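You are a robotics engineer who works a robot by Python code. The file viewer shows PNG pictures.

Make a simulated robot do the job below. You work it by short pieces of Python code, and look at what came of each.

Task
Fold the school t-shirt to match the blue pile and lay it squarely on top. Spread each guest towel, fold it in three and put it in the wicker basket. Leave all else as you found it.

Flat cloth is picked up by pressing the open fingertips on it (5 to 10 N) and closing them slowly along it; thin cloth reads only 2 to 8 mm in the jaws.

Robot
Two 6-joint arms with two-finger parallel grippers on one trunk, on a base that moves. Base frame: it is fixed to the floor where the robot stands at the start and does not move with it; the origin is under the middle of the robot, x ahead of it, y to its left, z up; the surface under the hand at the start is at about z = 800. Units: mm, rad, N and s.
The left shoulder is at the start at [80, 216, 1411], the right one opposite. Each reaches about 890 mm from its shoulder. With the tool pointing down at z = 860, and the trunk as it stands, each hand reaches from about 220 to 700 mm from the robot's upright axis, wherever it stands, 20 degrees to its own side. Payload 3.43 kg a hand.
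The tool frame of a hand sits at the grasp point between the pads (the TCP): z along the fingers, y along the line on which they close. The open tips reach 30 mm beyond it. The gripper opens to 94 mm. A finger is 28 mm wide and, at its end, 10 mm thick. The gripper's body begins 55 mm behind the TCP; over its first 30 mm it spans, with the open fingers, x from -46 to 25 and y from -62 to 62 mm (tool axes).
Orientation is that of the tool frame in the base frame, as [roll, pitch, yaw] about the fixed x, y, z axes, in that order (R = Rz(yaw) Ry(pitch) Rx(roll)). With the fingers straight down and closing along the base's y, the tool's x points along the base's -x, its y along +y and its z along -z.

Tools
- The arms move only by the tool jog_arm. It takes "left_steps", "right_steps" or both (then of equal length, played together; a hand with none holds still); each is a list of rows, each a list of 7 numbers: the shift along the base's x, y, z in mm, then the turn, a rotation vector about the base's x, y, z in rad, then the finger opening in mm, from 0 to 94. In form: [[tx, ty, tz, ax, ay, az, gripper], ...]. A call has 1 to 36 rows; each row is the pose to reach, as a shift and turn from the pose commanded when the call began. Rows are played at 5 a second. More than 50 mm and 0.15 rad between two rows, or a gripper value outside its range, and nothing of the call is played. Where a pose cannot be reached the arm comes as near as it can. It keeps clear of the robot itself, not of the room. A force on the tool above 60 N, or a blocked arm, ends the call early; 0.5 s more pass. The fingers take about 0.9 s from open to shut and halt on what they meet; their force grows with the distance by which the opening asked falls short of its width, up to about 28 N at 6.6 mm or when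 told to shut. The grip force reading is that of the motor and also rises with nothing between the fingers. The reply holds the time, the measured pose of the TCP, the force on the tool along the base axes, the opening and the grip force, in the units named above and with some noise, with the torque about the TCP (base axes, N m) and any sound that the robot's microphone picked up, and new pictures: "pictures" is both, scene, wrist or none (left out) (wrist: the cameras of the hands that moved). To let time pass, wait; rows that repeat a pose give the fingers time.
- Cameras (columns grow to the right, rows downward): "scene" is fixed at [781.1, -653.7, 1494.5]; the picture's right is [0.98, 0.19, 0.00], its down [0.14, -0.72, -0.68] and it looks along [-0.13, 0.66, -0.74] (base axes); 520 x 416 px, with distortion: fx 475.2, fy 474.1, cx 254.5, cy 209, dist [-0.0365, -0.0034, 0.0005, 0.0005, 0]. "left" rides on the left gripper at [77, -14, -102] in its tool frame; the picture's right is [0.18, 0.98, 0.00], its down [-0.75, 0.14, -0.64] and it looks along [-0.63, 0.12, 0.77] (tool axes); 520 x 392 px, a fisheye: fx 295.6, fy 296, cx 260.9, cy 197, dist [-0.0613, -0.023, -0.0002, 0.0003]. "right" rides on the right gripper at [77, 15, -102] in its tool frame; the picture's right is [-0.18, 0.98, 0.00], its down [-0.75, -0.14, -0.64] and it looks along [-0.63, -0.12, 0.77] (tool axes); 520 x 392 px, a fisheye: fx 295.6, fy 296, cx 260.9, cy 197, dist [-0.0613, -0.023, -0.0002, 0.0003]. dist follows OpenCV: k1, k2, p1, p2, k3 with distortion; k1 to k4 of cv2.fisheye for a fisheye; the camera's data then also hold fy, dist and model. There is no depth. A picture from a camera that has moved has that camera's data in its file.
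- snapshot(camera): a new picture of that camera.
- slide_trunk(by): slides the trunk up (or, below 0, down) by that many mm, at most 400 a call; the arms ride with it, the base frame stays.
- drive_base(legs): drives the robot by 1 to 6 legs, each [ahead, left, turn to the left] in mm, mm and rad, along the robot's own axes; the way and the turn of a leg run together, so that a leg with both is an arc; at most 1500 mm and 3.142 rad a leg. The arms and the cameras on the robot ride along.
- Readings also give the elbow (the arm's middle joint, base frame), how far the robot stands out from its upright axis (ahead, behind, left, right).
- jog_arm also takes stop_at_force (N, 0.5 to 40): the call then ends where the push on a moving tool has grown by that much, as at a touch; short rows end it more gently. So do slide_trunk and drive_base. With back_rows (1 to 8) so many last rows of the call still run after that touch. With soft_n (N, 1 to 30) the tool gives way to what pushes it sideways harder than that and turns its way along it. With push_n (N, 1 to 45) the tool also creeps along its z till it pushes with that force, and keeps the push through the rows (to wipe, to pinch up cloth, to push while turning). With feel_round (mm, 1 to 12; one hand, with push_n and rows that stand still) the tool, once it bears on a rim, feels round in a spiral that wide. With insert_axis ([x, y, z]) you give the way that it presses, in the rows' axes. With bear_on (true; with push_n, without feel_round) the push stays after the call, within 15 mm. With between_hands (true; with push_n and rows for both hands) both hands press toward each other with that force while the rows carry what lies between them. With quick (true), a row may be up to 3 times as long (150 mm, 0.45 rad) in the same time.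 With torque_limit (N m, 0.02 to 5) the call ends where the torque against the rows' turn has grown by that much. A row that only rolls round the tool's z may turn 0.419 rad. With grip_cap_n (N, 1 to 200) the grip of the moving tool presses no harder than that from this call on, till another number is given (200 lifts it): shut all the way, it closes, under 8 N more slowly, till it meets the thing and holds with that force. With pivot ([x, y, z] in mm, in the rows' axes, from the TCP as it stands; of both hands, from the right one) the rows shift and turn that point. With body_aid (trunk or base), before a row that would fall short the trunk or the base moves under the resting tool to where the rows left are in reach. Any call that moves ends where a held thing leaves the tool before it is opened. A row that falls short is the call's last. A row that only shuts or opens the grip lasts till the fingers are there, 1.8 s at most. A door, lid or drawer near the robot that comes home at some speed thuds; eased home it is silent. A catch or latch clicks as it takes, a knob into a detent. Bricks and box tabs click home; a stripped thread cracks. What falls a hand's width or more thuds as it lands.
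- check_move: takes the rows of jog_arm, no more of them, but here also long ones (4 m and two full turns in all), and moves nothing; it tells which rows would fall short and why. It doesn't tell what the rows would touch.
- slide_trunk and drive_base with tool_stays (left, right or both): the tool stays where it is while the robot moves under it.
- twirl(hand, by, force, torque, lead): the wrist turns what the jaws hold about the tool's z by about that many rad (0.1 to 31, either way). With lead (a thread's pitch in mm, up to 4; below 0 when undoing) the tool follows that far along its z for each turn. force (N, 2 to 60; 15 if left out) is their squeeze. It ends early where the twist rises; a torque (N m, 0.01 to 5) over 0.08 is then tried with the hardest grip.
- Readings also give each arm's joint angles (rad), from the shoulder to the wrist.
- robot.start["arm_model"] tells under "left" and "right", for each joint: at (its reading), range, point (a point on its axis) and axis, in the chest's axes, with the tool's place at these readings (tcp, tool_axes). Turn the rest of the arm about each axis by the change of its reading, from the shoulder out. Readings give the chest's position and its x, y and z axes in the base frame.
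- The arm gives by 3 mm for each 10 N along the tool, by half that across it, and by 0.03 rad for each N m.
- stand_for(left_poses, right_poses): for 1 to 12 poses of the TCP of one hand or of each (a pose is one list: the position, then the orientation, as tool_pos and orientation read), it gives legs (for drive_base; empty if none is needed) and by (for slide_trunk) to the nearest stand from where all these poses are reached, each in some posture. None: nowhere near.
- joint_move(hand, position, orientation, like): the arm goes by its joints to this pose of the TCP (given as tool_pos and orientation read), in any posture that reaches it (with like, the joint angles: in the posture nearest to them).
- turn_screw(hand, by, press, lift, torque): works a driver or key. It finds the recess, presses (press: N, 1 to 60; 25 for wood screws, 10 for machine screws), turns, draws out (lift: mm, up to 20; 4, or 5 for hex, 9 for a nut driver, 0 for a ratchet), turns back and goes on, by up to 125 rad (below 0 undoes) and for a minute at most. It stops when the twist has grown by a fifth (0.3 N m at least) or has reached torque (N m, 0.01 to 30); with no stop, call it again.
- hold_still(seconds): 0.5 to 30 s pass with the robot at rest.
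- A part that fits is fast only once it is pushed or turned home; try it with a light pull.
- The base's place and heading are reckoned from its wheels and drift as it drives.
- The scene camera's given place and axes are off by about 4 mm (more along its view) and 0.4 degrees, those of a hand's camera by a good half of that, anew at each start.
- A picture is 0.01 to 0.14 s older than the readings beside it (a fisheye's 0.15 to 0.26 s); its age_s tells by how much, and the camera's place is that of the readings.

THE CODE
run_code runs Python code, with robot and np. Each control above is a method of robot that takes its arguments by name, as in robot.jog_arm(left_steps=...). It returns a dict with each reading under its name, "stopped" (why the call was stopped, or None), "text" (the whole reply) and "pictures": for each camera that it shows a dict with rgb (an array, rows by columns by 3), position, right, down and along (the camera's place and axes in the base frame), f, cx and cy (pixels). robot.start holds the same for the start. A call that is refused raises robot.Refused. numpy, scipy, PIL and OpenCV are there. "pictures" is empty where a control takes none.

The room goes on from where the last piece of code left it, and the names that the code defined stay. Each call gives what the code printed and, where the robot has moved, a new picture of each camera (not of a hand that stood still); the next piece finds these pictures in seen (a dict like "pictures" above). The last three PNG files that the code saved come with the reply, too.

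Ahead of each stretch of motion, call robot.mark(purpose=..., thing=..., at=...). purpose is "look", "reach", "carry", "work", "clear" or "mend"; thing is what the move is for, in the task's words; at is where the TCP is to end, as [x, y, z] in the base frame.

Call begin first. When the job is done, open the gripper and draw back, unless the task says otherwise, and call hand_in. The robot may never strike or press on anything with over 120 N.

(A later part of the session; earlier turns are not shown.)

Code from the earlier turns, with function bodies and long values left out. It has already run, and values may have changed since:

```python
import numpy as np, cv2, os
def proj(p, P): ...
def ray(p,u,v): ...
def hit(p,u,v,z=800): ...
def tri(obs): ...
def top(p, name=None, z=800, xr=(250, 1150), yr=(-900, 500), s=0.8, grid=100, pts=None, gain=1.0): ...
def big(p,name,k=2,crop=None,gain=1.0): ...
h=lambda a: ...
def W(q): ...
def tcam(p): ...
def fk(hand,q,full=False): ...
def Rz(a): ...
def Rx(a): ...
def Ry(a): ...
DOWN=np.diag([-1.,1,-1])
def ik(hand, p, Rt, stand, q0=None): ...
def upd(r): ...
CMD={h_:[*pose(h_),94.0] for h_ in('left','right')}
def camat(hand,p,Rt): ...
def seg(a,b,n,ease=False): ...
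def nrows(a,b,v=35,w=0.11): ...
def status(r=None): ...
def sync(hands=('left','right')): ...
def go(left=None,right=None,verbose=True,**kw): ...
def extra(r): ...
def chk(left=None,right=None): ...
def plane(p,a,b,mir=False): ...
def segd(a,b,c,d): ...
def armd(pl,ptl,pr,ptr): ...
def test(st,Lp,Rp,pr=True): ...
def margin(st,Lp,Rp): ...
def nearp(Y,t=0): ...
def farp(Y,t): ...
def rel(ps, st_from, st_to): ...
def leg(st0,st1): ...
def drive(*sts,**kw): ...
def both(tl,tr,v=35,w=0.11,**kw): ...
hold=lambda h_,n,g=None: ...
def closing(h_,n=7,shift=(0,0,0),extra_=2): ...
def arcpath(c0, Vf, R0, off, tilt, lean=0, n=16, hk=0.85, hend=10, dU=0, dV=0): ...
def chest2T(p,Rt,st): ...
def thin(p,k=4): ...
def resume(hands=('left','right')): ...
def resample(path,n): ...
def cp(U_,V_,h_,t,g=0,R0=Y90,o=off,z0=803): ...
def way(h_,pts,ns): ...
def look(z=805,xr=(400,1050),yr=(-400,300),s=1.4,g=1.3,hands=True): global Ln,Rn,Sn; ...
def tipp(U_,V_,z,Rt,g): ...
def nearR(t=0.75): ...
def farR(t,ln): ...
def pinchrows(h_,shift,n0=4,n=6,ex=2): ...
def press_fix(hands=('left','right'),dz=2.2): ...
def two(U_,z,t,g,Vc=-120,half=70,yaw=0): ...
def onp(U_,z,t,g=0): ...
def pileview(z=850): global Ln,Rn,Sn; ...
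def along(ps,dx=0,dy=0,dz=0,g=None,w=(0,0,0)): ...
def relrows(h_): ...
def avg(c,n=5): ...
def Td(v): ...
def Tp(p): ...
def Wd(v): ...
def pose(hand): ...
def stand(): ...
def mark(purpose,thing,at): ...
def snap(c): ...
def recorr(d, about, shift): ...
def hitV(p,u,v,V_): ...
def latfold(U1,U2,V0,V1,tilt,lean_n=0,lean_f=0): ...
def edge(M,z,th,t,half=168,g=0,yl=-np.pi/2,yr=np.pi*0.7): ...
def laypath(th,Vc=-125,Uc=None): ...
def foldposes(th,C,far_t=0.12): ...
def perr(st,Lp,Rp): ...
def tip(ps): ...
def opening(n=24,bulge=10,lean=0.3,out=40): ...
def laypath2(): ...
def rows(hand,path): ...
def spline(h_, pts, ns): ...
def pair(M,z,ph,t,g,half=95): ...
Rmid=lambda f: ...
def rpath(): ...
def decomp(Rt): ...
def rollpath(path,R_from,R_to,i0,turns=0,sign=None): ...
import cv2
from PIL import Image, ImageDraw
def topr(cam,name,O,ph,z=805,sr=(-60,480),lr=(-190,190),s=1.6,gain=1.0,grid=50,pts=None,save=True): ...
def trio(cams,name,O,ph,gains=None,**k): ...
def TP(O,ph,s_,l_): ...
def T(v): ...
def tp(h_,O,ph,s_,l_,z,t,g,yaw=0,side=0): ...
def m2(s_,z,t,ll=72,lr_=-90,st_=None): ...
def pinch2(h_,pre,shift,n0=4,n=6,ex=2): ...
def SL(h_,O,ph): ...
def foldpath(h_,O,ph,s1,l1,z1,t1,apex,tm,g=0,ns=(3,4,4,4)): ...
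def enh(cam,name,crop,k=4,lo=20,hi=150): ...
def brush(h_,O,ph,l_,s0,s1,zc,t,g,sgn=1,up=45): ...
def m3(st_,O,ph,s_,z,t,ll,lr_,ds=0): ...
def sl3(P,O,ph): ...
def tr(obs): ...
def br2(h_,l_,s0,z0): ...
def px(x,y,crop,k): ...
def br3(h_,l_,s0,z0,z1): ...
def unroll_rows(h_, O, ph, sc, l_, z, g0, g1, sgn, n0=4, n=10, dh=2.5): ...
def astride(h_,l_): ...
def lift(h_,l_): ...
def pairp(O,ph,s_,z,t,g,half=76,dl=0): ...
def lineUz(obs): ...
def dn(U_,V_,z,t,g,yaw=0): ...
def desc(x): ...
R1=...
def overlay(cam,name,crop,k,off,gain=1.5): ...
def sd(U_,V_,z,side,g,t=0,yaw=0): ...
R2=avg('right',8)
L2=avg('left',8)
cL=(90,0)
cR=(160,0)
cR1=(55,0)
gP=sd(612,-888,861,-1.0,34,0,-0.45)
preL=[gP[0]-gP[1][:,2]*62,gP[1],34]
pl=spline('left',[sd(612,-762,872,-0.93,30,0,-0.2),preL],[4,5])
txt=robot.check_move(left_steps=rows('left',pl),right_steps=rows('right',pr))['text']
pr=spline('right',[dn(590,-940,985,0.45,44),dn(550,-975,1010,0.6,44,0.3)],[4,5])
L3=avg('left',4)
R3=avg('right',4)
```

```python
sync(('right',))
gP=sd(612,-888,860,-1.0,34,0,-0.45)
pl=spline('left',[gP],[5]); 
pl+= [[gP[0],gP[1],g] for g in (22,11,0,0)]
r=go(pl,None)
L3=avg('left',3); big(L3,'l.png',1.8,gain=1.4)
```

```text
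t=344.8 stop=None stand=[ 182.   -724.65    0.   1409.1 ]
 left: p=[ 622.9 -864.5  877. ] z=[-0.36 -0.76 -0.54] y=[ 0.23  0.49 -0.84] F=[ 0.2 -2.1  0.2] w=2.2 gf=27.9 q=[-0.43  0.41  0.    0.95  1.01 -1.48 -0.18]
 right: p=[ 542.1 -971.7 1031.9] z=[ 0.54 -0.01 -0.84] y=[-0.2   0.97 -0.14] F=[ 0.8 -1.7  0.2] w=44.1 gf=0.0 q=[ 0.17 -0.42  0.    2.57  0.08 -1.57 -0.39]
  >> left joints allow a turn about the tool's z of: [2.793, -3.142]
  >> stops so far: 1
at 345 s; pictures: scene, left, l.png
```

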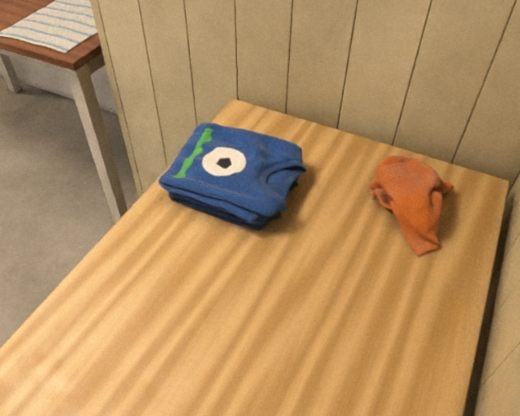

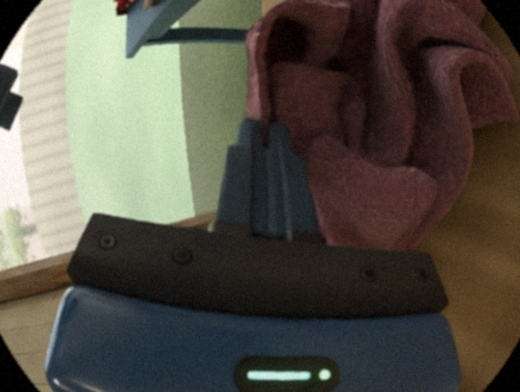

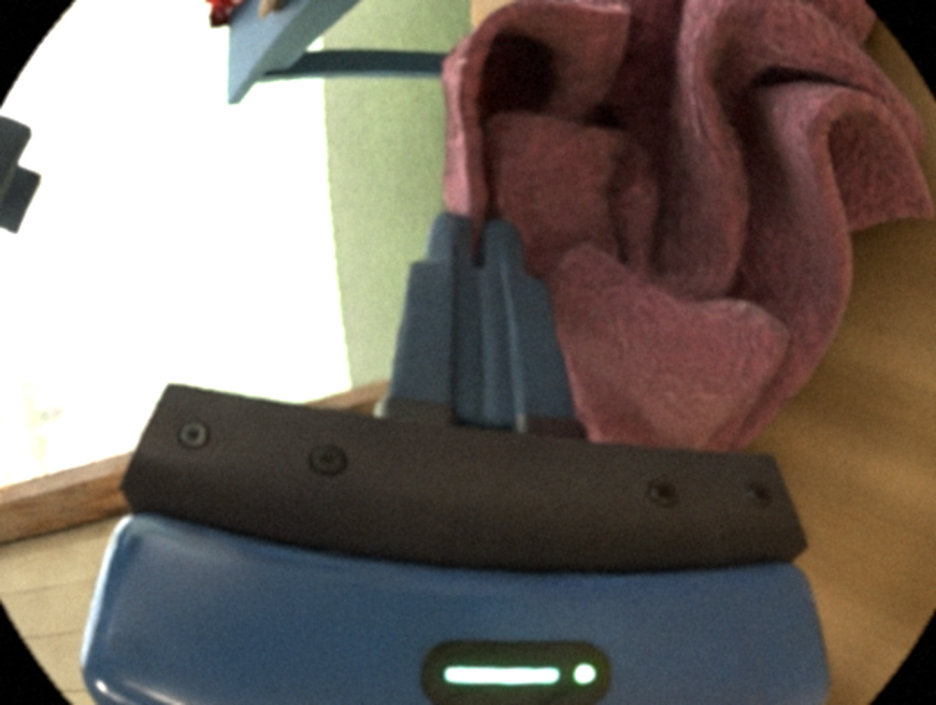

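```python
def gp(st_,ah,lat,z,t,side,yaw,g):
    O=np.array(st_[:2]); P=TP(O,st_[2],ah,lat)
    return tipp(P[0],P[1],z,Rz(st_[2])@Ry(-t)@Rx(side)@Rz(yaw)@DOWN,g)
for zt in (1411,1500):
    s2=(182,-725,0,zt)
    rv=gp(s2,470,-130,1060,1.3,0,0,42)
    for ah in (540,600):
        for t,side in ((0.7,-0.3),(0.9,-0.3),(0.5,-0.7),(0.7,-0.6),(1.1,0)):
            a=gp(s2,ah,-40,1300,t,side,-2.6,0)
            q=ik('left',a[0],a[1],s2)
            print(zt,ah,t,side,[float(x) for x in margin(s2,[a],[rv])],np.round(q[0] if isinstance(q,tuple) else q,2))
```

```text
1411 540 0.7 -0.3 [31.3, 222.0, -0.0, 2.26] [-0.54  0.63  0.    2.26 -0.08 -2.01 -2.24]
1411 540 0.9 -0.3 [0.0, 215.0, 0.0, 2.32] [-0.58  0.61  0.    2.32 -0.18 -2.   -2.32]
1411 540 0.5 -0.7 [15.2, 285.0, -0.0, 2.16] [-0.26  0.67  0.    2.16  0.66 -2.01 -1.97]
1411 540 0.7 -0.6 [6.8, 265.0, -0.0, 2.27] [-0.35  0.63  0.    2.27  0.41 -2.01 -2.13]
1411 540 1.1 0 [0.0, 179.0, 0.21, 2.26] [-0.79  0.54  0.    2.26 -0.71 -1.79 -2.35]
1411 600 0.7 -0.3 [10.6, 234.0, -0.0, 2.04] [-0.46  0.76  0.    2.04 -0.01 -2.01 -2.26]
1411 600 0.9 -0.3 [0.0, 229.0, 0.13, 2.14] [-0.5   0.67  0.    2.14 -0.1  -1.88 -2.33]
1411 600 0.5 -0.7 [0.0, 293.0, 0.02, 1.93] [-0.24  0.79  0.    1.93  0.63 -1.99 -2.06]
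1411 600 0.7 -0.6 [0.0, 274.0, 0.08, 2.06] [-0.3   0.72  0.    2.06  0.42 -1.93 -2.2 ]
1411 600 1.1 0 [0.0, 190.0, 0.31, 2.11] [-0.69  0.6   0.    2.11 -0.61 -1.69 -2.33]
1500 540 0.7 -0.3 [0.0, 254.0, 0.04, 2.04] [-0.53  0.49  0.    2.23 -0.06 -1.97 -2.22]
1500 540 0.9 -0.3 [0.0, 259.0, 0.27, 2.04] [-0.58  0.36  0.    2.31 -0.17 -1.74 -2.28]
1500 540 0.5 -0.7 [0.0, 289.0, 0.1, 2.04] [-0.27  0.49  0.    2.15  0.59 -1.91 -2.1 ]
1500 540 0.7 -0.6 [0.0, 285.0, 0.19, 2.04] [-0.35  0.41  0.    2.25  0.37 -1.82 -2.22]
1500 540 1.1 0 [0.0, 228.0, 0.42, 2.04] [-0.79  0.31  0.    2.22 -0.69 -1.59 -2.18]
1500 600 0.7 -0.3 [0.0, 264.0, 0.14, 2.04] [-0.46  0.57  0.    2.04 -0.01 -1.86 -2.26]
1500 600 0.9 -0.3 [0.0, 263.0, 0.36, 2.04] [-0.5   0.45  0.    2.13 -0.1  -1.65 -2.31]
1500 600 0.5 -0.7 [0.0, 311.0, 0.18, 1.93] [-0.24  0.59  0.    1.93  0.59 -1.83 -2.18]
1500 600 0.7 -0.6 [0.0, 296.0, 0.27, 2.04] [-0.3   0.51  0.    2.05  0.4  -1.73 -2.28]
1500 600 1.1 0 [0.0, 229.0, 0.51, 2.04] [-0.69  0.4   0.    2.07 -0.6  -1.5  -2.19]
at 345 s; pictures: none, as the robot has not moved
```

```python
st0=stand()
hangL=gp(st0,530,-40,1310,0.95,-0.5,-2.6,0)
viewR=gp(st0,420,-130,1050,1.3,0,0,42)
Wl=[gp(st0,432,-140,930,0.05,-0.9,-0.55,0),gp(st0,470,-85,1110,0.5,-0.7,-1.5,0),hangL]
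pl=spline('left',Wl,[4,10,12])
pr=spline('right',[gp(st0,385,-260,1015,0.85,0,0.2,42),gp(st0,400,-215,1035,1.15,0,0.1,42),viewR],[6,10,10])
txt=robot.check_move(left_steps=rows('left',pl),right_steps=rows('right',pr))['text']; print(txt)
print([tuple(float(x) for x in margin(st0,[a],[b])) for a,b in zip(pl[::3]+[pl[-1]],pr[::3]+[pr[-1]])])
```

```text
right hand would fall short: row 6, 7, 8, 9, 10, 11, 12 (row 6: the arm would meet the robot's body; short by 2.0 mm and 0.087 rad; another posture of the arm reaches the last pose; with body_aid the robot looks for a place from which the rows are in reach)
[(0.0, 196.0, 0.51, 1.2), (0.0, 180.0, 0.69, 1.68), (0.0, 178.0, 0.56, 1.9), (0.0, 185.0, 0.44, 2.07), (0.0, 198.0, 0.37, 2.2), (0.0, 217.0, 0.25, 2.29), (0.0, 242.0, 0.14, 2.35), (0.0, 270.0, 0.08, 2.38), (0.0, 257.0, 0.07, 2.38), (0.0, 246.0, 0.07, 2.36)]
at 345 s; pictures: scene
```

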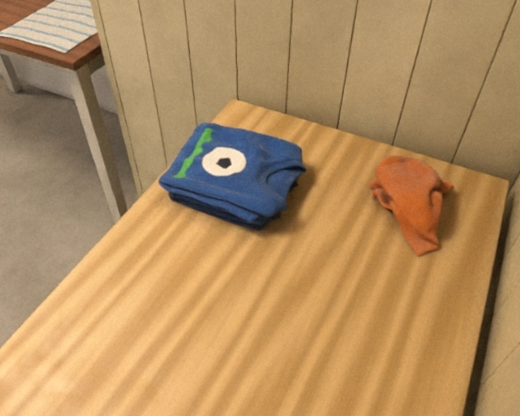

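```python
def gh(st_,ah,lat,z,t,head,g,side=0,yaw=0):
    O=np.array(st_[:2]); P=TP(O,st_[2],ah,lat)
    return tipp(P[0],P[1],z,Rz(st_[2]+head)@Ry(-t)@Rx(side)@Rz(yaw)@DOWN,g)
viewR=gh(st0,440,-150,1050,1.3,0.55,42)
pr=spline('right',[gh(st0,420,-275,1010,0.8,0.15,42,yaw=0.2),gh(st0,445,-235,1030,1.1,0.35,42,yaw=0.1),viewR],[6,10,10])
txt=robot.check_move(left_steps=rows('left',pl),right_steps=rows('right',pr))['text']; print(txt)
print([tuple(float(x) for x in margin(st0,[a],[b])) for a,b in zip(pl[::3]+[pl[-1]],pr[::3]+[pr[-1]])])
if txt.startswith('every'):
    mark('carry','pink guest towel: lift it to hang by one corner',hangL[0])
    r=go(pl,pr)
    L3=avg('left',3); R3=avg('right',3); big(L3,'l.png',1.8,gain=1.2); big(R3,'r.png',1.8,gain=1.1)
```

```text
right hand would fall short: row 5, 6, 7, 8, 9, 10, 11, 12, 13, 14, 15, 16, 17, 18, 19, 20, 21, 22, 23, 24, 25, 26 (row 5: the arm would meet the robot's body; short by 4.0 mm and 0.035 rad; another posture of the arm reaches the last pose; with body_aid the robot looks for a place from which the rows are in reach)
[(0.0, 195.0, 0.47, 1.2), (0.0, 183.0, 0.58, 1.68), (0.0, 183.0, 0.56, 1.9), (0.0, 191.0, 0.44, 2.07), (0.0, 206.0, 0.37, 2.2), (0.0, 227.0, 0.25, 2.29), (0.0, 252.0, 0.14, 2.34), (0.0, 278.0, 0.08, 2.32), (0.0, 306.0, 0.07, 2.31), (0.0, 316.0, 0.07, 2.31)]
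at 345 s; pictures: scene
```

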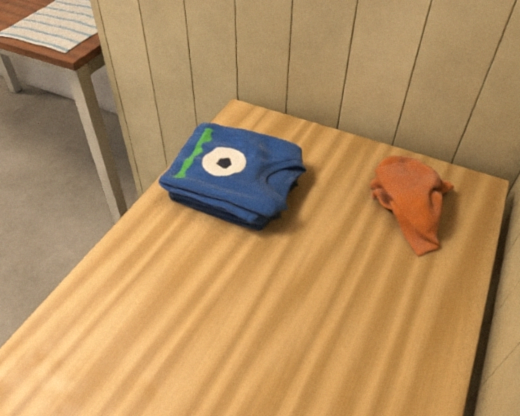

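```python
hangL=gp(st0,660,-40,1385,1.0,-0.5,-2.6,0)
Wl=[gp(st0,432,-140,930,0.05,-0.9,-0.55,0),gp(st0,480,-75,1150,0.55,-0.7,-1.5,0),gp(st0,550,-45,1330,0.95,-0.55,-2.2,0),hangL]
pl=spline('left',Wl,[4,10,8,6])
viewR=gh(st0,535,-95,1125,1.3,0.25,42)
pr=spline('right',[gh(st0,420,-250,1010,0.65,0.0,42,yaw=0.25),gh(st0,480,-220,1045,0.95,0.1,42,yaw=0.1),gh(st0,505,-170,1095,1.2,0.2,42),viewR],[4,10,8,6])
txt=robot.check_move(left_steps=rows('left',pl),right_steps=rows('right',pr))['text']; print(txt)
print([tuple(float(x) for x in margin(st0,[a],[b])) for a,b in zip(pl[::3]+[pl[-1]],pr[::3]+[pr[-1]])])
print([round(np.linalg.norm((tip(a)-tip(b))[:2])) for a,b in zip(pl[::3],pr[::3])])
if txt.startswith('every'):
    mark('carry','pink guest towel: lift it to hang by one corner',hangL[0])
    r=go(pl,pr)
    L3=avg('left',3); R3=avg('right',3); big(L3,'l.png',1.8,gain=1.2); big(R3,'r.png',1.8,gain=1.1)
```

```text
every row is in reach
[(0.0, 191.0, 0.45, 1.19), (0.0, 161.0, 0.5, 1.68), (0.0, 153.0, 0.54, 1.92), (0.0, 163.0, 0.4, 2.11), (0.0, 186.0, 0.3, 2.25), (0.0, 217.0, 0.16, 2.33), (0.0, 257.0, 0.06, 2.36), (0.0, 285.0, 0.09, 2.33), (0.0, 283.0, 0.11, 2.18), (0.0, 251.0, 0.24, 1.97), (0.0, 251.0, 0.24, 1.97)]
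[99, 111, 127, 139, 144, 146, 142, 133, 124, 137]
t=345.8 stop=stopped in row 4 (left hand): the held thing left the tool; the commanded pose is now the measured one stand=[ 182.   -724.65    0.   1409.1 ]
 left: p=[ 613.8 -845.2  935.1] z=[-0.04 -0.78 -0.62] y=[ 0.5   0.52 -0.69] F=[ 0.9 -1.   0.7] w=0.0 gf=22.2 q=[-0.45  0.13  0.    1.58  0.84 -1.36 -0.13]
 right: p=[ 577.4 -974.5 1034.3] z=[ 0.59  0.   -0.8 ] y=[-0.2   0.97 -0.15] F=[-1.5 -0.6 -0.5] w=44.1 gf=0.0 q=[ 0.17 -0.35  0.    2.5   0.1  -1.52 -0.39]
  >> left joints allow a turn about the tool's z of: [2.793, -3.142]
  >> right joints allow a turn about the tool's z of: [3.316, -2.618]
  >> stops so far: 1
  >> stopped in row 4 (left hand): the held thing left the tool; the commanded pose is now the measured one
at 346 s; pictures: scene, right, left, l.png, r.png
```

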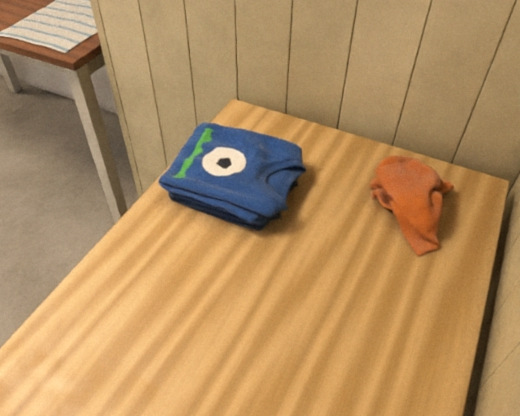

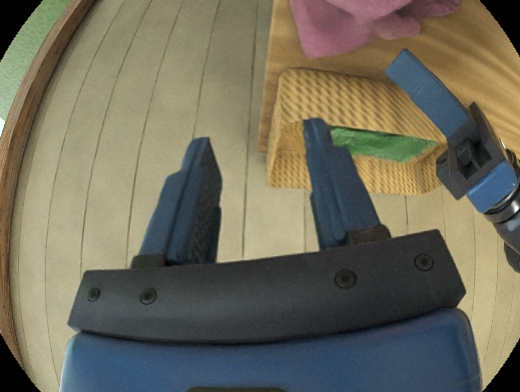

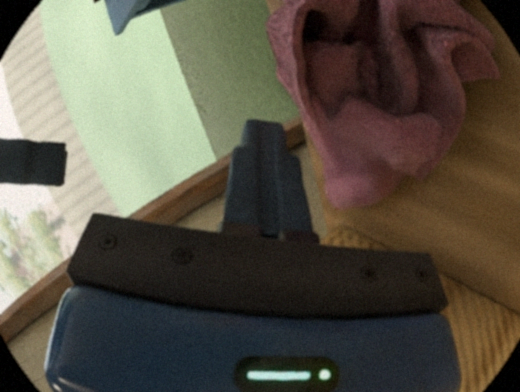

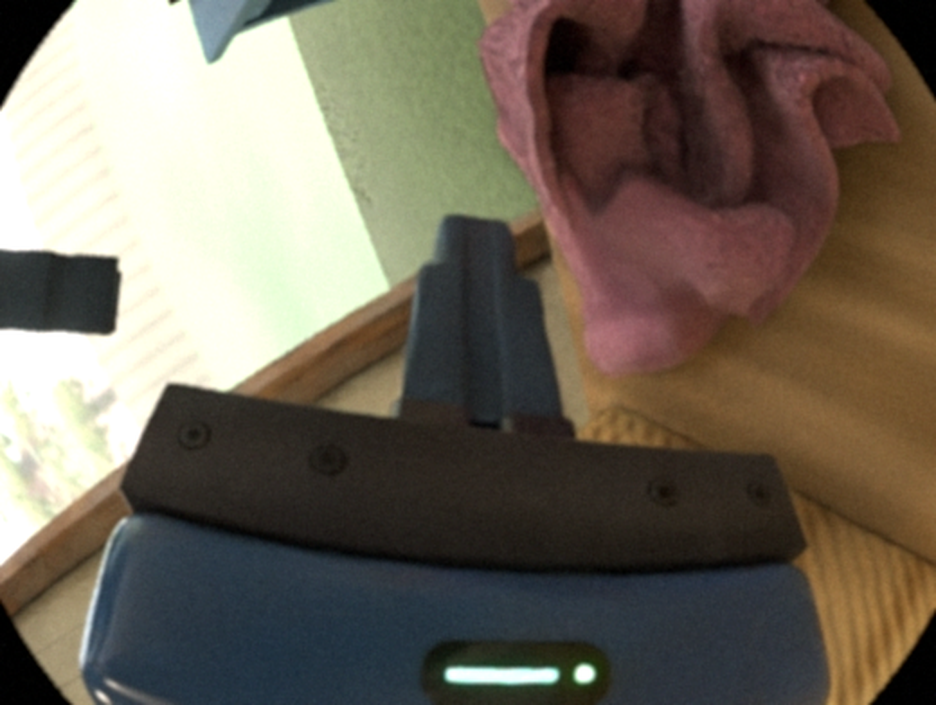

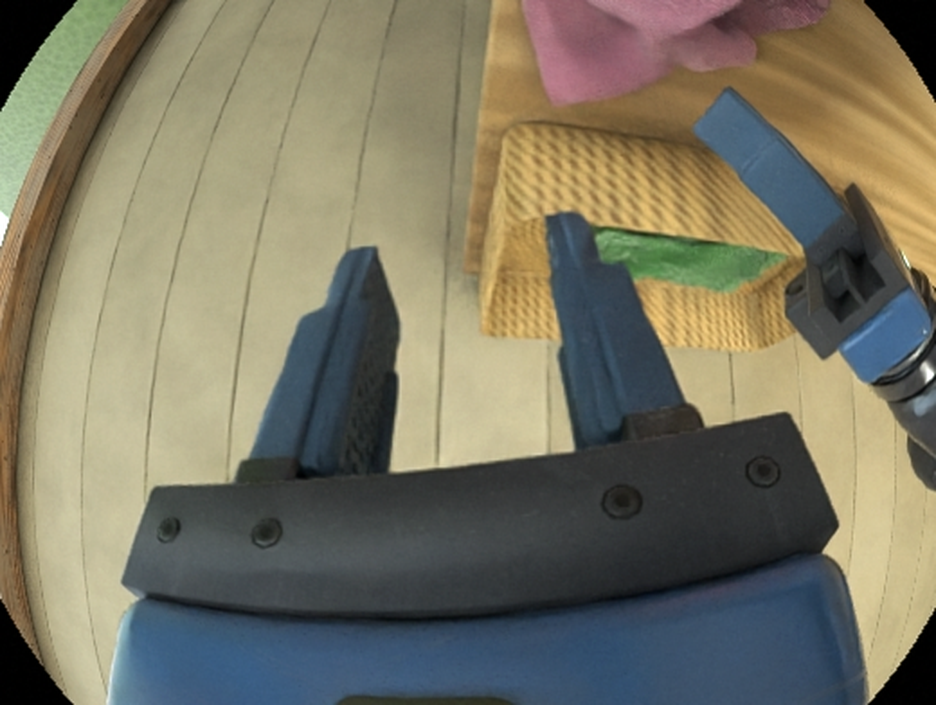

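```python
sync(); L4=avg('left',10); R4=avg('right',8)
big(L4,'l.png',4.2,crop=(255,0,510,225),gain=1.7); big(R4,'r.png',5.5,crop=(275,0,475,75),gain=1.1)
im=np.asarray(L4['rgb']).astype(np.float32)[0:225,255:510,0]
from scipy.ndimage import gaussian_filter as gf
e=im-gf(im,6); Image.fromarray(np.clip(cv2.resize(128+gf(e,0.7)*9,None,fx=4.2,fy=4.2,interpolation=cv2.INTER_CUBIC),0,255).astype(np.uint8)).save('e.png')
```

```text
at 346 s; pictures: l.png, r.png, e.png
```

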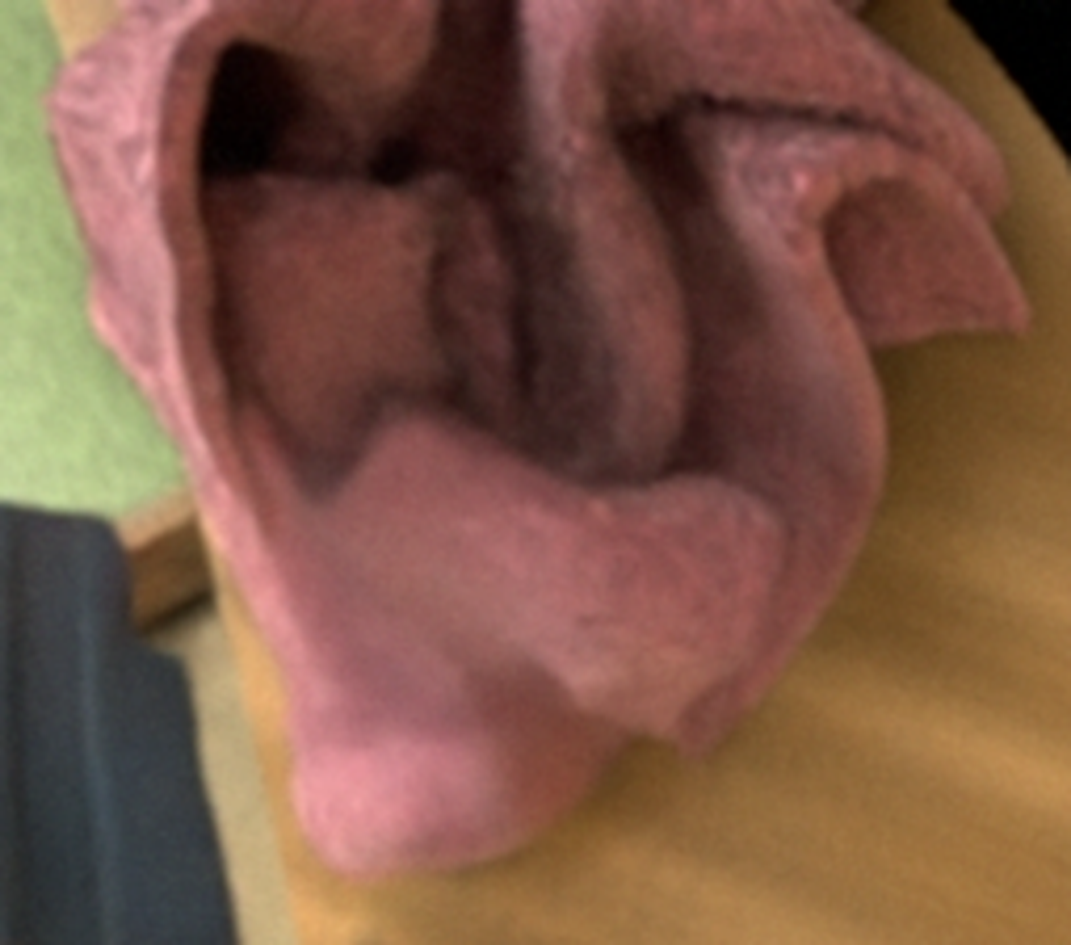

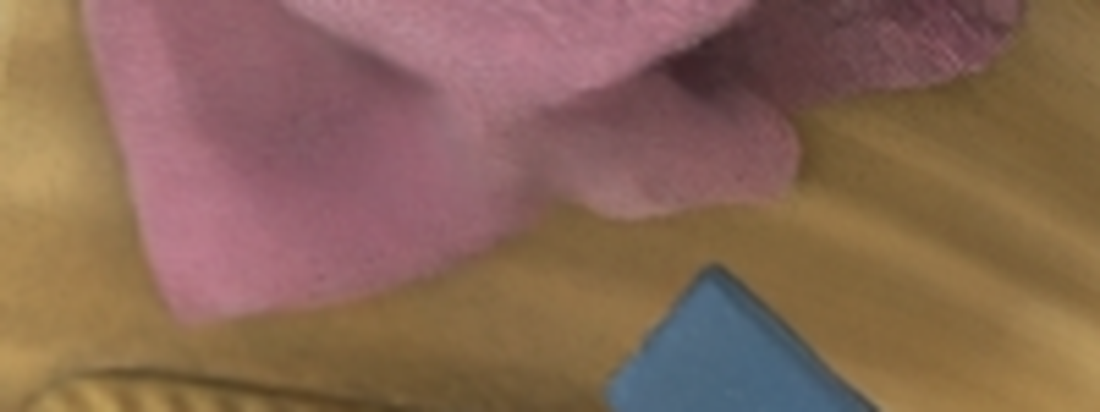

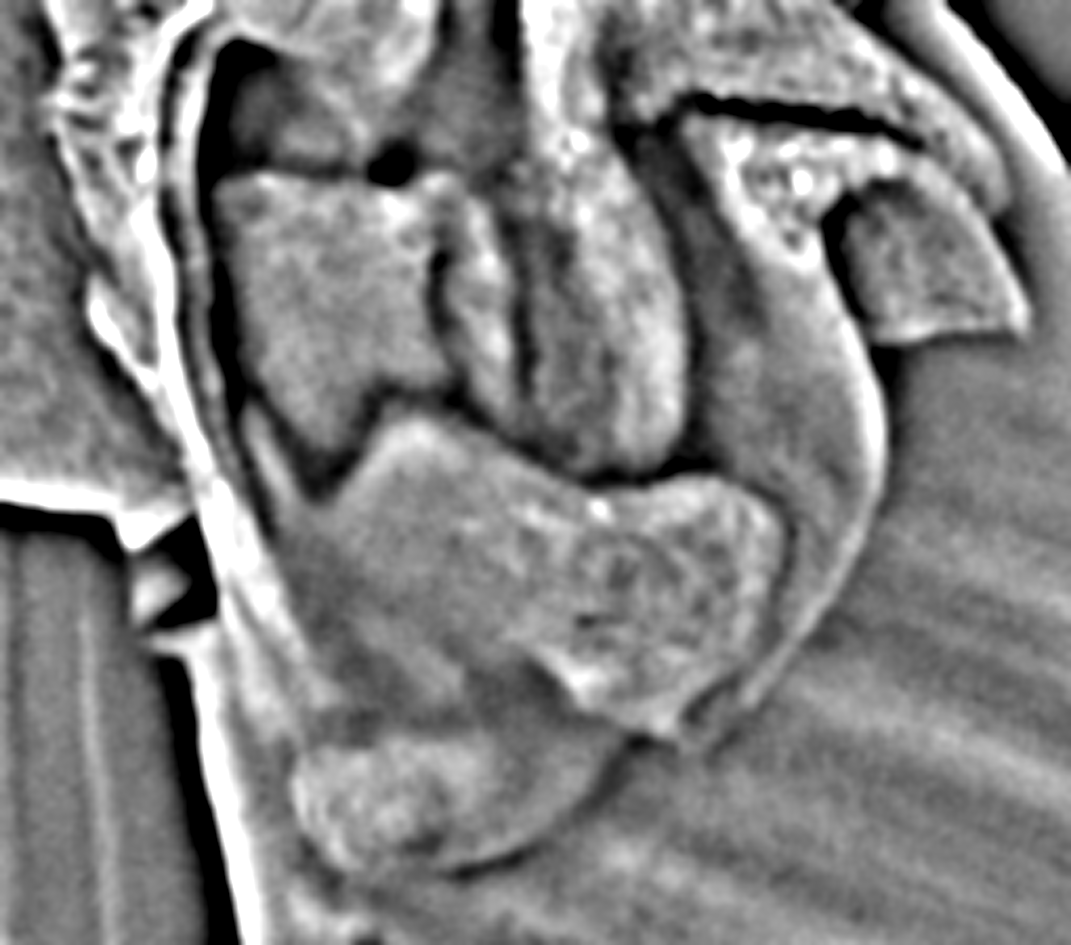

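```python
cL=(255,0); cR=(275,0)
def epi(camA,uv,camB,crop,k,zs):
    return [(z,np.round(hit(camA,*uv,z)[:2]).tolist(),[round((q-o+.5)*k) for q,o in zip(proj(camB,hit(camA,*uv,z))[:2],crop)]) for z in zs]
for x,y in ((490,125),(540,108),(640,72),(750,15),(400,65),(295,8)):
    print((x,y),epi(R4,px(x,y,cR,5.5),L4,cL,4.2,(845,855,865,875)))
im=np.asarray(R4['rgb']).astype(np.float32)[0:75,275:475].mean(2)
e=im-gf(im,5); Image.fromarray(np.clip(cv2.resize(128+gf(e,0.6)*12,None,fx=5.5,fy=5.5,interpolation=cv2.INTER_CUBIC),0,255).astype(np.uint8)).save('e.png')
```

```text
(490, 125) [(845, [632.0, -877.0], [368, 496]), (855, [625.0, -882.0], [299, 475]), (865, [617.0, -886.0], [225, 455]), (875, [609.0, -891.0], [146, 434])]
(540, 108) [(845, [625.0, -870.0], [394, 461]), (855, [617.0, -875.0], [322, 439]), (865, [610.0, -879.0], [244, 418]), (875, [602.0, -884.0], [161, 397])]
(640, 72) [(845, [608.0, -855.0], [445, 375]), (855, [601.0, -861.0], [366, 353]), (865, [595.0, -866.0], [281, 331]), (875, [588.0, -872.0], [191, 310])]
(750, 15) [(845, [585.0, -841.0], [488, 230]), (855, [579.0, -847.0], [401, 207]), (865, [573.0, -854.0], [307, 186]), (875, [567.0, -860.0], [207, 168])]
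(400, 65) [(845, [623.0, -897.0], [267, 430]), (855, [615.0, -901.0], [202, 413]), (865, [608.0, -905.0], [132, 396]), (875, [600.0, -908.0], [59, 379])]
(295, 8) [(845, [614.0, -918.0], [173, 378]), (855, [607.0, -921.0], [112, 364]), (865, [600.0, -924.0], [48, 351]), (875, [592.0, -926.0], [-19, 338])]
at 346 s; pictures: e.png
```

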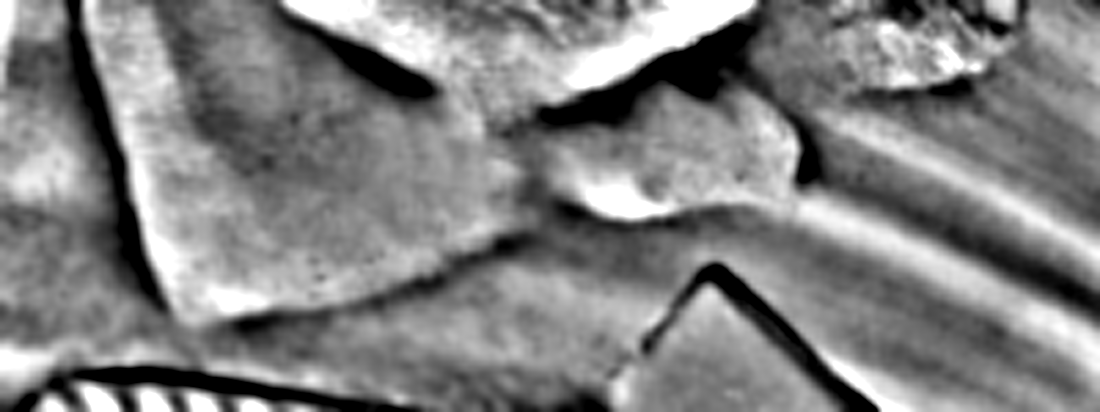

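```python
gP=sd(591,-918,854,-1.13,32,0,-0.45)
preL=[gP[0]-gP[1][:,2]*72,gP[1],32]
print(np.round(tip(preL)),margin(stand(),[preL,gP],[CMD['right']]*2))
pl=spline('left',[sd(622,-852,905,-1.05,26,0,-0.3),preL],[3,3])
txt=robot.check_move(left_steps=rows('left',pl))['text']; print(txt)
if txt.startswith('every'):
    mark('mend','pink guest towel: grip the slipped corner again, deeper',gP[0])
    r=go(pl,None)
    L5=avg('left',5); big(L5,'l.png',3,crop=(150,0,450,250),gain=1.6)
    for P in ([620,-886,863.],[588,-872,875.],[608,-921,852.]): print(np.round((np.array(proj(L5,np.array(P))[:2])-[150,0]+.5)*3))
```

```text
[ 619. -859.  885.] (0.0, 188, np.float64(0.43), np.float64(0.78))
every row is in reach
t=347.5 stop=None stand=[ 182.   -724.65    0.   1409.1 ]
 left: p=[ 631.9 -835.2  897.5] z=[-0.39 -0.81 -0.43] y=[ 0.18  0.39 -0.9 ] F=[ 0.1 -2.2  0.3] w=32.2 gf=0.0 q=[-0.34  0.41  0.    0.94  1.12 -1.58 -0.25]
 right: p=[ 577.4 -974.5 1034.1] z=[ 0.59  0.   -0.8 ] y=[-0.2   0.97 -0.15] F=[-0.7 -0.8  0.3] w=41.1 gf=0.1 q=[ 0.17 -0.35  0.    2.5   0.1  -1.52 -0.39]
  >> left joints allow a turn about the tool's z of: [2.618, -3.142]
  >> stops so far: 1
[373. 425.]
[353. 269.]
[341. 363.]
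at 347 s; pictures: scene, right, left, l.png
```

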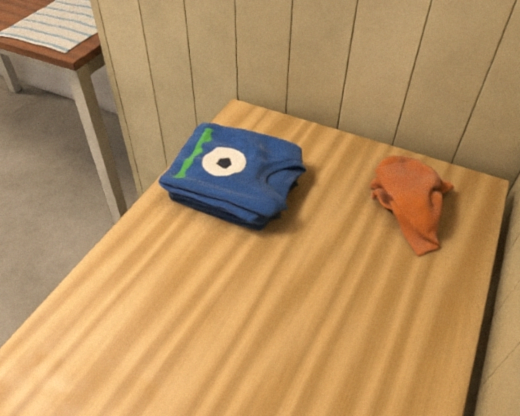

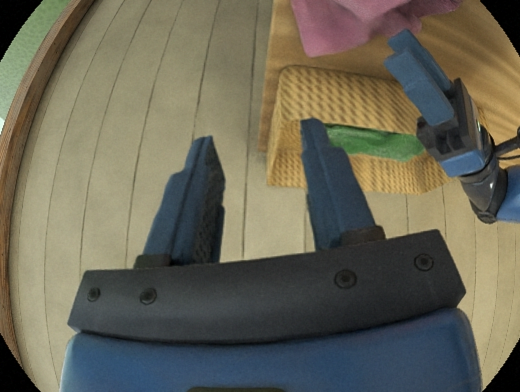

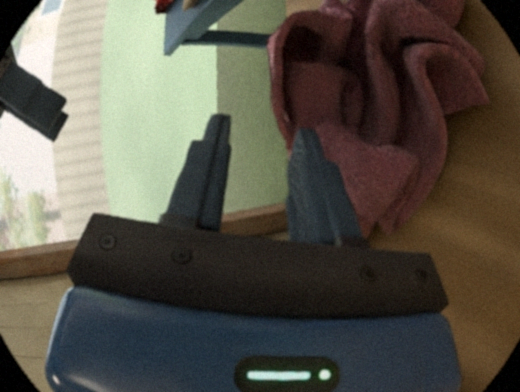

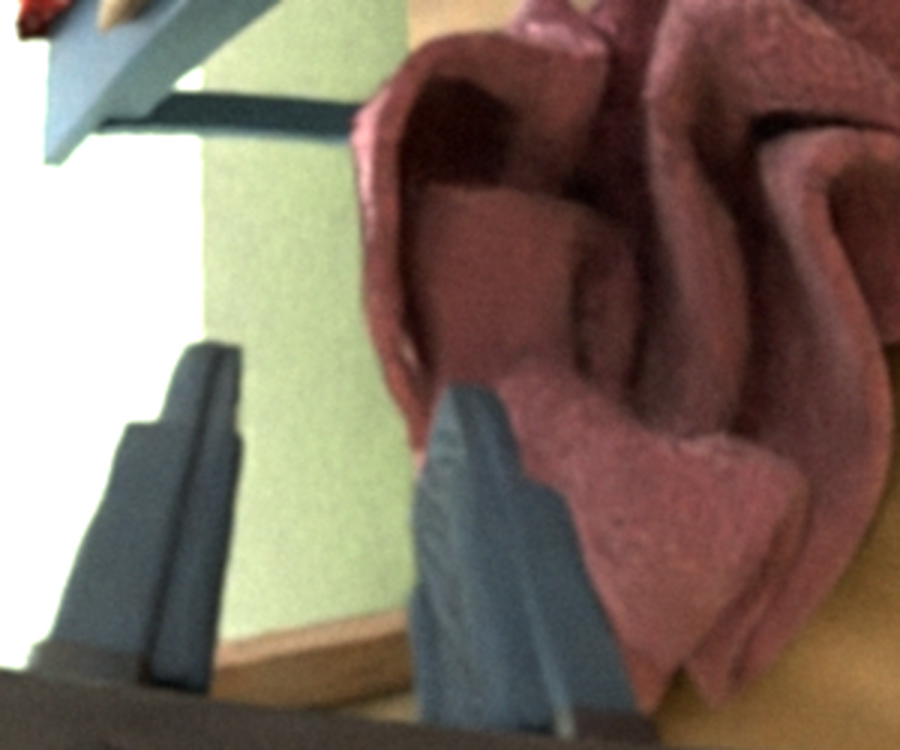

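```python
R5=avg('right',6)
c5=(150,0)
def intool(P,ps): return np.round(ps[1].T@(np.asarray(P)-tip(ps)),1)
def match(camA,uv,camB,poly,zs=np.arange(835,890,0.5)):
    poly=np.array(poly,float); best=None
    for z in zs:
        P=hit(camA,*uv,z); q=np.array(proj(camB,P)[:2],float)
        dm=1e9
        for a,b in zip(poly[:-1],poly[1:]):
            t_=np.clip((q-a)@(b-a)/((b-a)@(b-a)),0,1); dm=min(dm,np.linalg.norm(q-a-t_*(b-a)))
        if best is None or dm<best[0]: best=(dm,P,q)
    return best
poly5=[px(x,y,c5,3) for x,y in ((400,110),(383,180),(383,280),(395,370),(418,450),(430,490))]
for x,y in ((487,133),(540,108),(640,72),(750,15)):
    e,P,q=match(R4,px(x,y,(275,0),5.5),L5,poly5); print(np.round(P),round(e,1),np.round((q-[150,0])*3),intool(P,CMD['left']))
```

```text
[ 628. -881.  854.] 0.2 [420. 459.] [-16.9  20.9  27.6]
[ 613. -877.  861.] 0.3 [401. 391.] [-1.9 13.2 27.5]
[ 591. -869.  870.] 0.1 [383. 283.] [21.1  4.4 25.2]
[ 568. -860.  874.] 0.5 [386. 155.] [46.4 -0.4 24.8]
at 347 s; pictures: none, as the robot has not moved
```

```python
cur=CMD['left']; Mid=tip(cur)+cur[1]@np.array([-2,12.5,47.])
Rg=Rz(-0.45)@Rx(-1.03)@Rz(0.32)@DOWN
gP=[Mid+Rg[:,2]*21-Rg[:,2]*30,Rg,26]; preL=[gP[0]-Rg[:,2]*56,Rg,26]
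print(np.round(tip(gP)),np.round(tip(preL)),[intool(P,gP) for P in ([628,-881,854],[613,-877,861],[591,-869,870])])
print([round((gP[0]+Rg@np.array(c))[2]) for c in ((-46,62,-55),(25,62,-55),(-14,23,30),(-14,38,0))])
pl=spline('left',[preL,gP],[3,5])
txt=robot.check_move(left_steps=rows('left',pl))['text']; print(txt)
if txt.startswith('every'):
    r=go(pl,None)
    L6=avg('left',4); big(L6,'l.png',3,crop=(120,0,420,250),gain=1.8)
```

```text
[ 597. -910.  843.] [ 618. -867.  871.] [array([-17.8,   5.2, -39.7]), array([ -0.9,   2.9, -40.8]), array([ 24. ,   1.7, -43.4])]
[823, 843, 820, 823]
every row is in reach
t=349.5 stop=None stand=[ 182.   -724.65    0.   1409.1 ]
 left: p=[ 608.6 -887.   858.6] z=[-0.37 -0.77 -0.52] y=[-0.07  0.58 -0.81] F=[-0.4 -0.6  0.4] w=26.2 gf=0.1 q=[-0.48  0.43  0.    0.83  1.06 -1.4   0.07]
 right: p=[ 577.5 -974.6 1034. ] z=[ 0.59  0.   -0.8 ] y=[-0.2   0.97 -0.15] F=[-0.6 -0.8  0.3] w=41.1 gf=0.0 q=[ 0.17 -0.35  0.    2.5   0.1  -1.52 -0.39]
  >> left joints allow a turn about the tool's z of: [2.967, -2.793]
  >> stops so far: 1
at 349 s; pictures: scene, left, l.png
```

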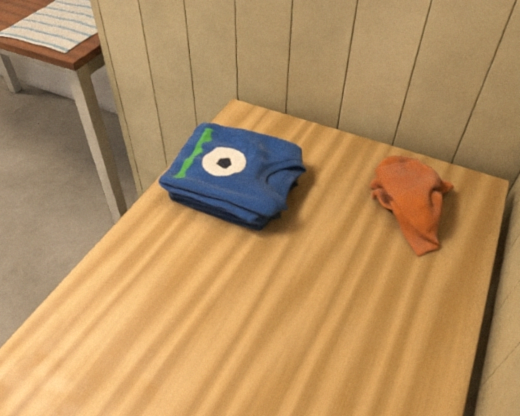

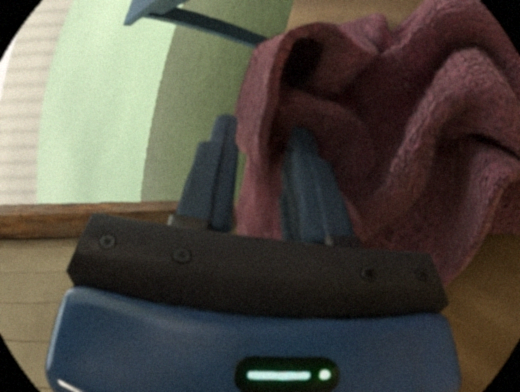

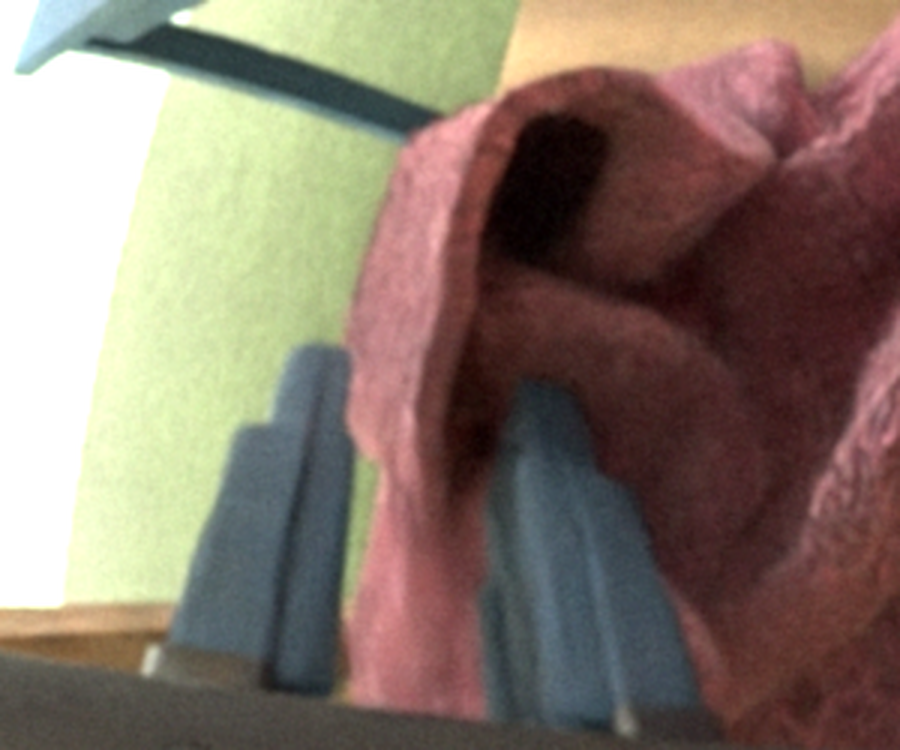

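```python
ps=pose('left')
for x in (-18,0,24):
    print(x,[(dz,np.round((np.array(proj(L6,ps[0]+ps[1]@np.array([x,4,30-dz]))[:2])-[120,0]+.5)*3).tolist()) for dz in (0,15,30,40)])
print('hem depth at x=24..46',[intool(hit(L6,*px(x,y,(120,0),3),z),[ps[0],ps[1],0]) for x,y,z in ((455,250,872),(490,130,874))])
```

```text
-18 [(0, [433.0, 532.0]), (15, [434.0, 584.0]), (30, [435.0, 644.0]), (40, [435.0, 690.0])]
0 [(0, [453.0, 450.0]), (15, [455.0, 499.0]), (30, [458.0, 556.0]), (40, [460.0, 601.0])]
24 [(0, [483.0, 326.0]), (15, [489.0, 366.0]), (30, [496.0, 414.0]), (40, [501.0, 453.0])]
hem depth at x=24..46 [array([ 43.7,  -5.3, -24.8]), array([ 60.,  -4., -22.])]
at 349 s; pictures: none, as the robot has not moved
```

```python
R6=avg('right',8); big(R6,'r.png',6,crop=(275,0,475,110),gain=1.15)
for x,dz in ((-18,0),(-10,10),(3,27),(-18,40),(14,0),(-14,0)):
    print((x,dz),np.round((np.array(proj(R6,ps[0]+ps[1]@np.array([x,0,30-dz]))[:2])-[275,0]+.5)*6))
```

```text
(-18, 0) [337.  -7.]
(-10, 10) [410.  14.]
(3, 27) [536.  58.]
(-18, 40) [519. 168.]
(14, 0) [443. -97.]
(-14, 0) [350. -18.]
at 349 s; pictures: r.png
```

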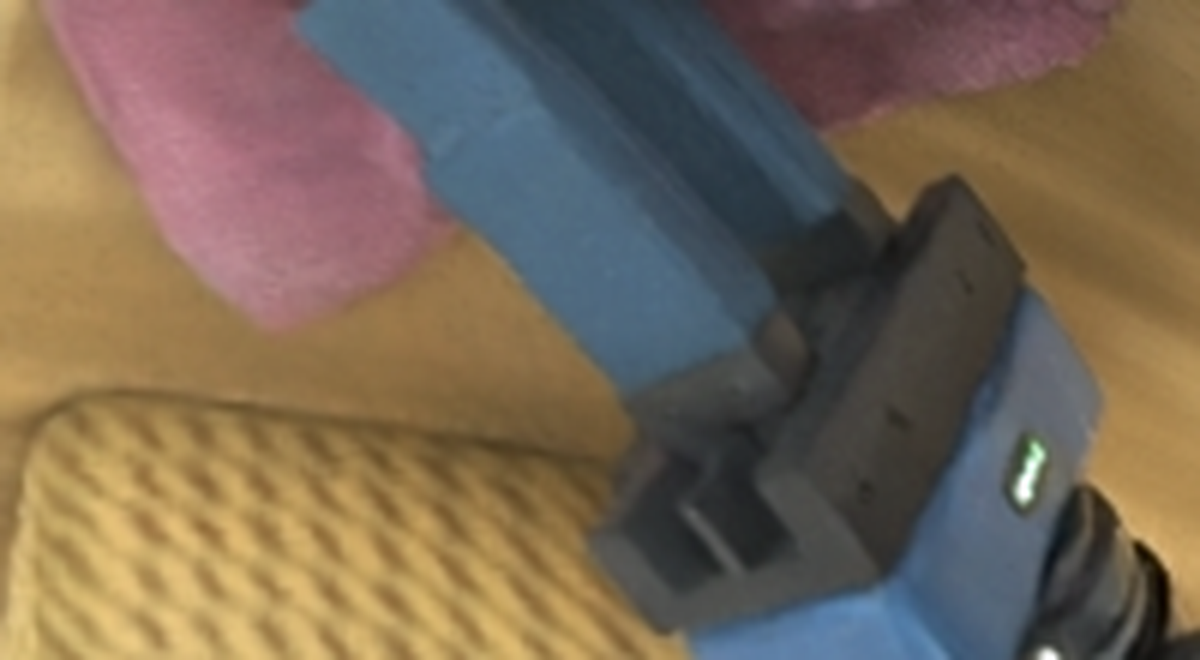

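```python
cur=CMD['left']
pl=spline('left',[[cur[0]-cur[1][:,1]*10,cur[1],26]],[2])
r=go(pl,None,verbose=False)
L7=avg('left',8); big(L7,'l.png',3,crop=(120,0,420,250),gain=1.8)
g6=np.asarray(L6['rgb']).astype(np.float32).mean(2); g7=np.asarray(L7['rgb']).astype(np.float32).mean(2)
enh(L6,'a.png',(220,10,330,230),4,10,70); enh(L7,'b.png',(220,10,330,230),4,10,70)
I=Image.new('L',(880,880)); I.paste(Image.open('a.png'),(0,0)); I.paste(Image.open('b.png'),(440,0)); I.save('ab.png')
```

```text
at 350 s; pictures: scene, left, a.png, b.png, ab.png
```

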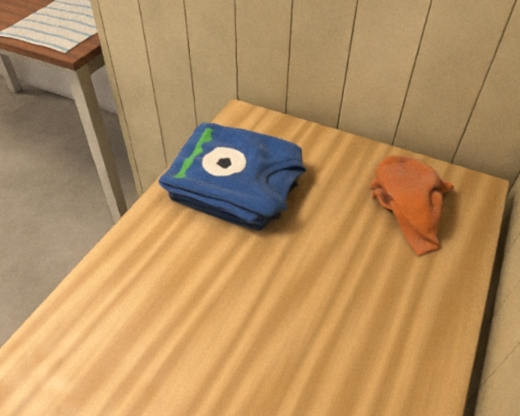

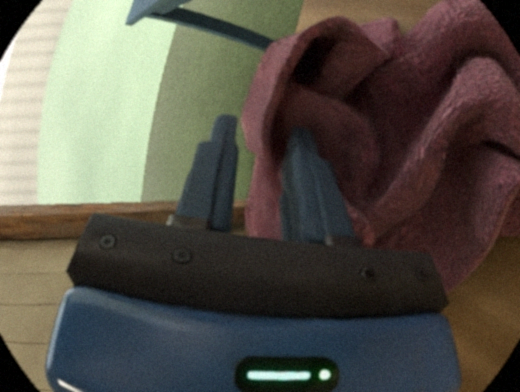

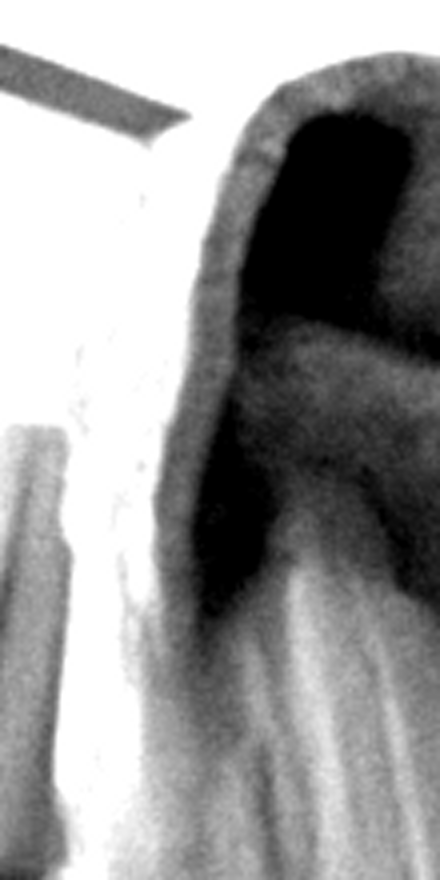

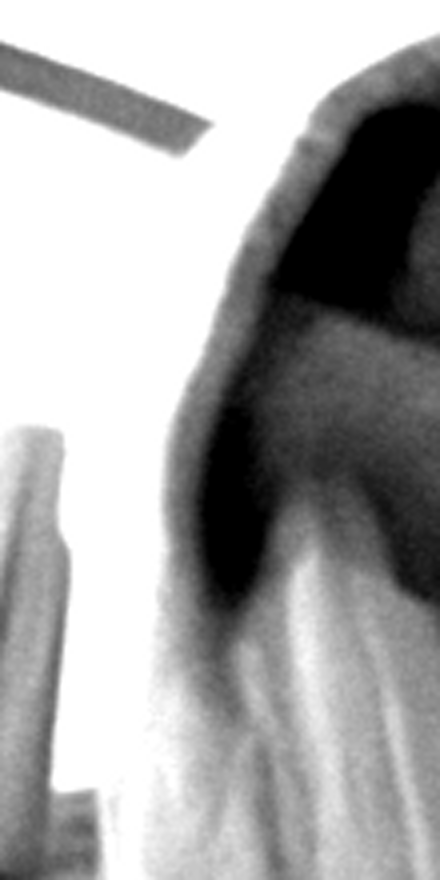

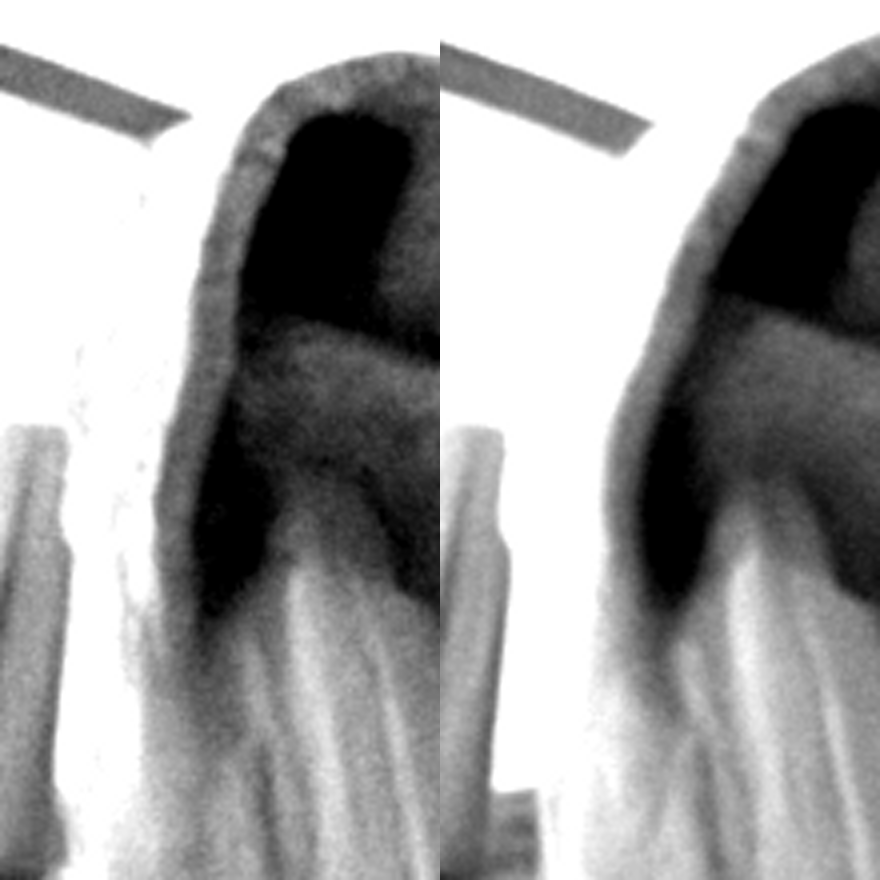

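```python
cur=CMD['left']; Rg=cur[1]
P1_=cur[0]+Rg@np.array([-9,2,8.]); P2_=P1_+Rg@np.array([0,5,2.])
pl=spline('left',[[P1_,Rg,34]],[2])+[[P1_+(P2_-P1_)*u,Rg,34*(1-u)] for u in (.25,.5,.75,1,1,1)]
r=go(pl,None)
L7=avg('left',4); big(L7,'l.png',3,crop=(120,0,420,250),gain=1.8)
```

```text
t=352.1 stop=None stand=[ 182.   -724.65    0.   1409.1 ]
 left: p=[ 613.3 -899.1  852.7] z=[-0.37 -0.77 -0.52] y=[-0.07  0.58 -0.81] F=[-0.6 -1.9  0.3] w=2.7 gf=21.3 q=[-0.49  0.5   0.    0.7   1.07 -1.35  0.02]
 right: p=[ 577.6 -974.6 1034. ] z=[ 0.59  0.   -0.8 ] y=[-0.2   0.97 -0.15] F=[-0.5 -0.7  0.2] w=41.1 gf=0.1 q=[ 0.17 -0.35  0.    2.5   0.1  -1.52 -0.39]
  >> left joints allow a turn about the tool's z of: [2.967, -2.967]
  >> stops so far: 1
at 352 s; pictures: scene, left, l.png
```

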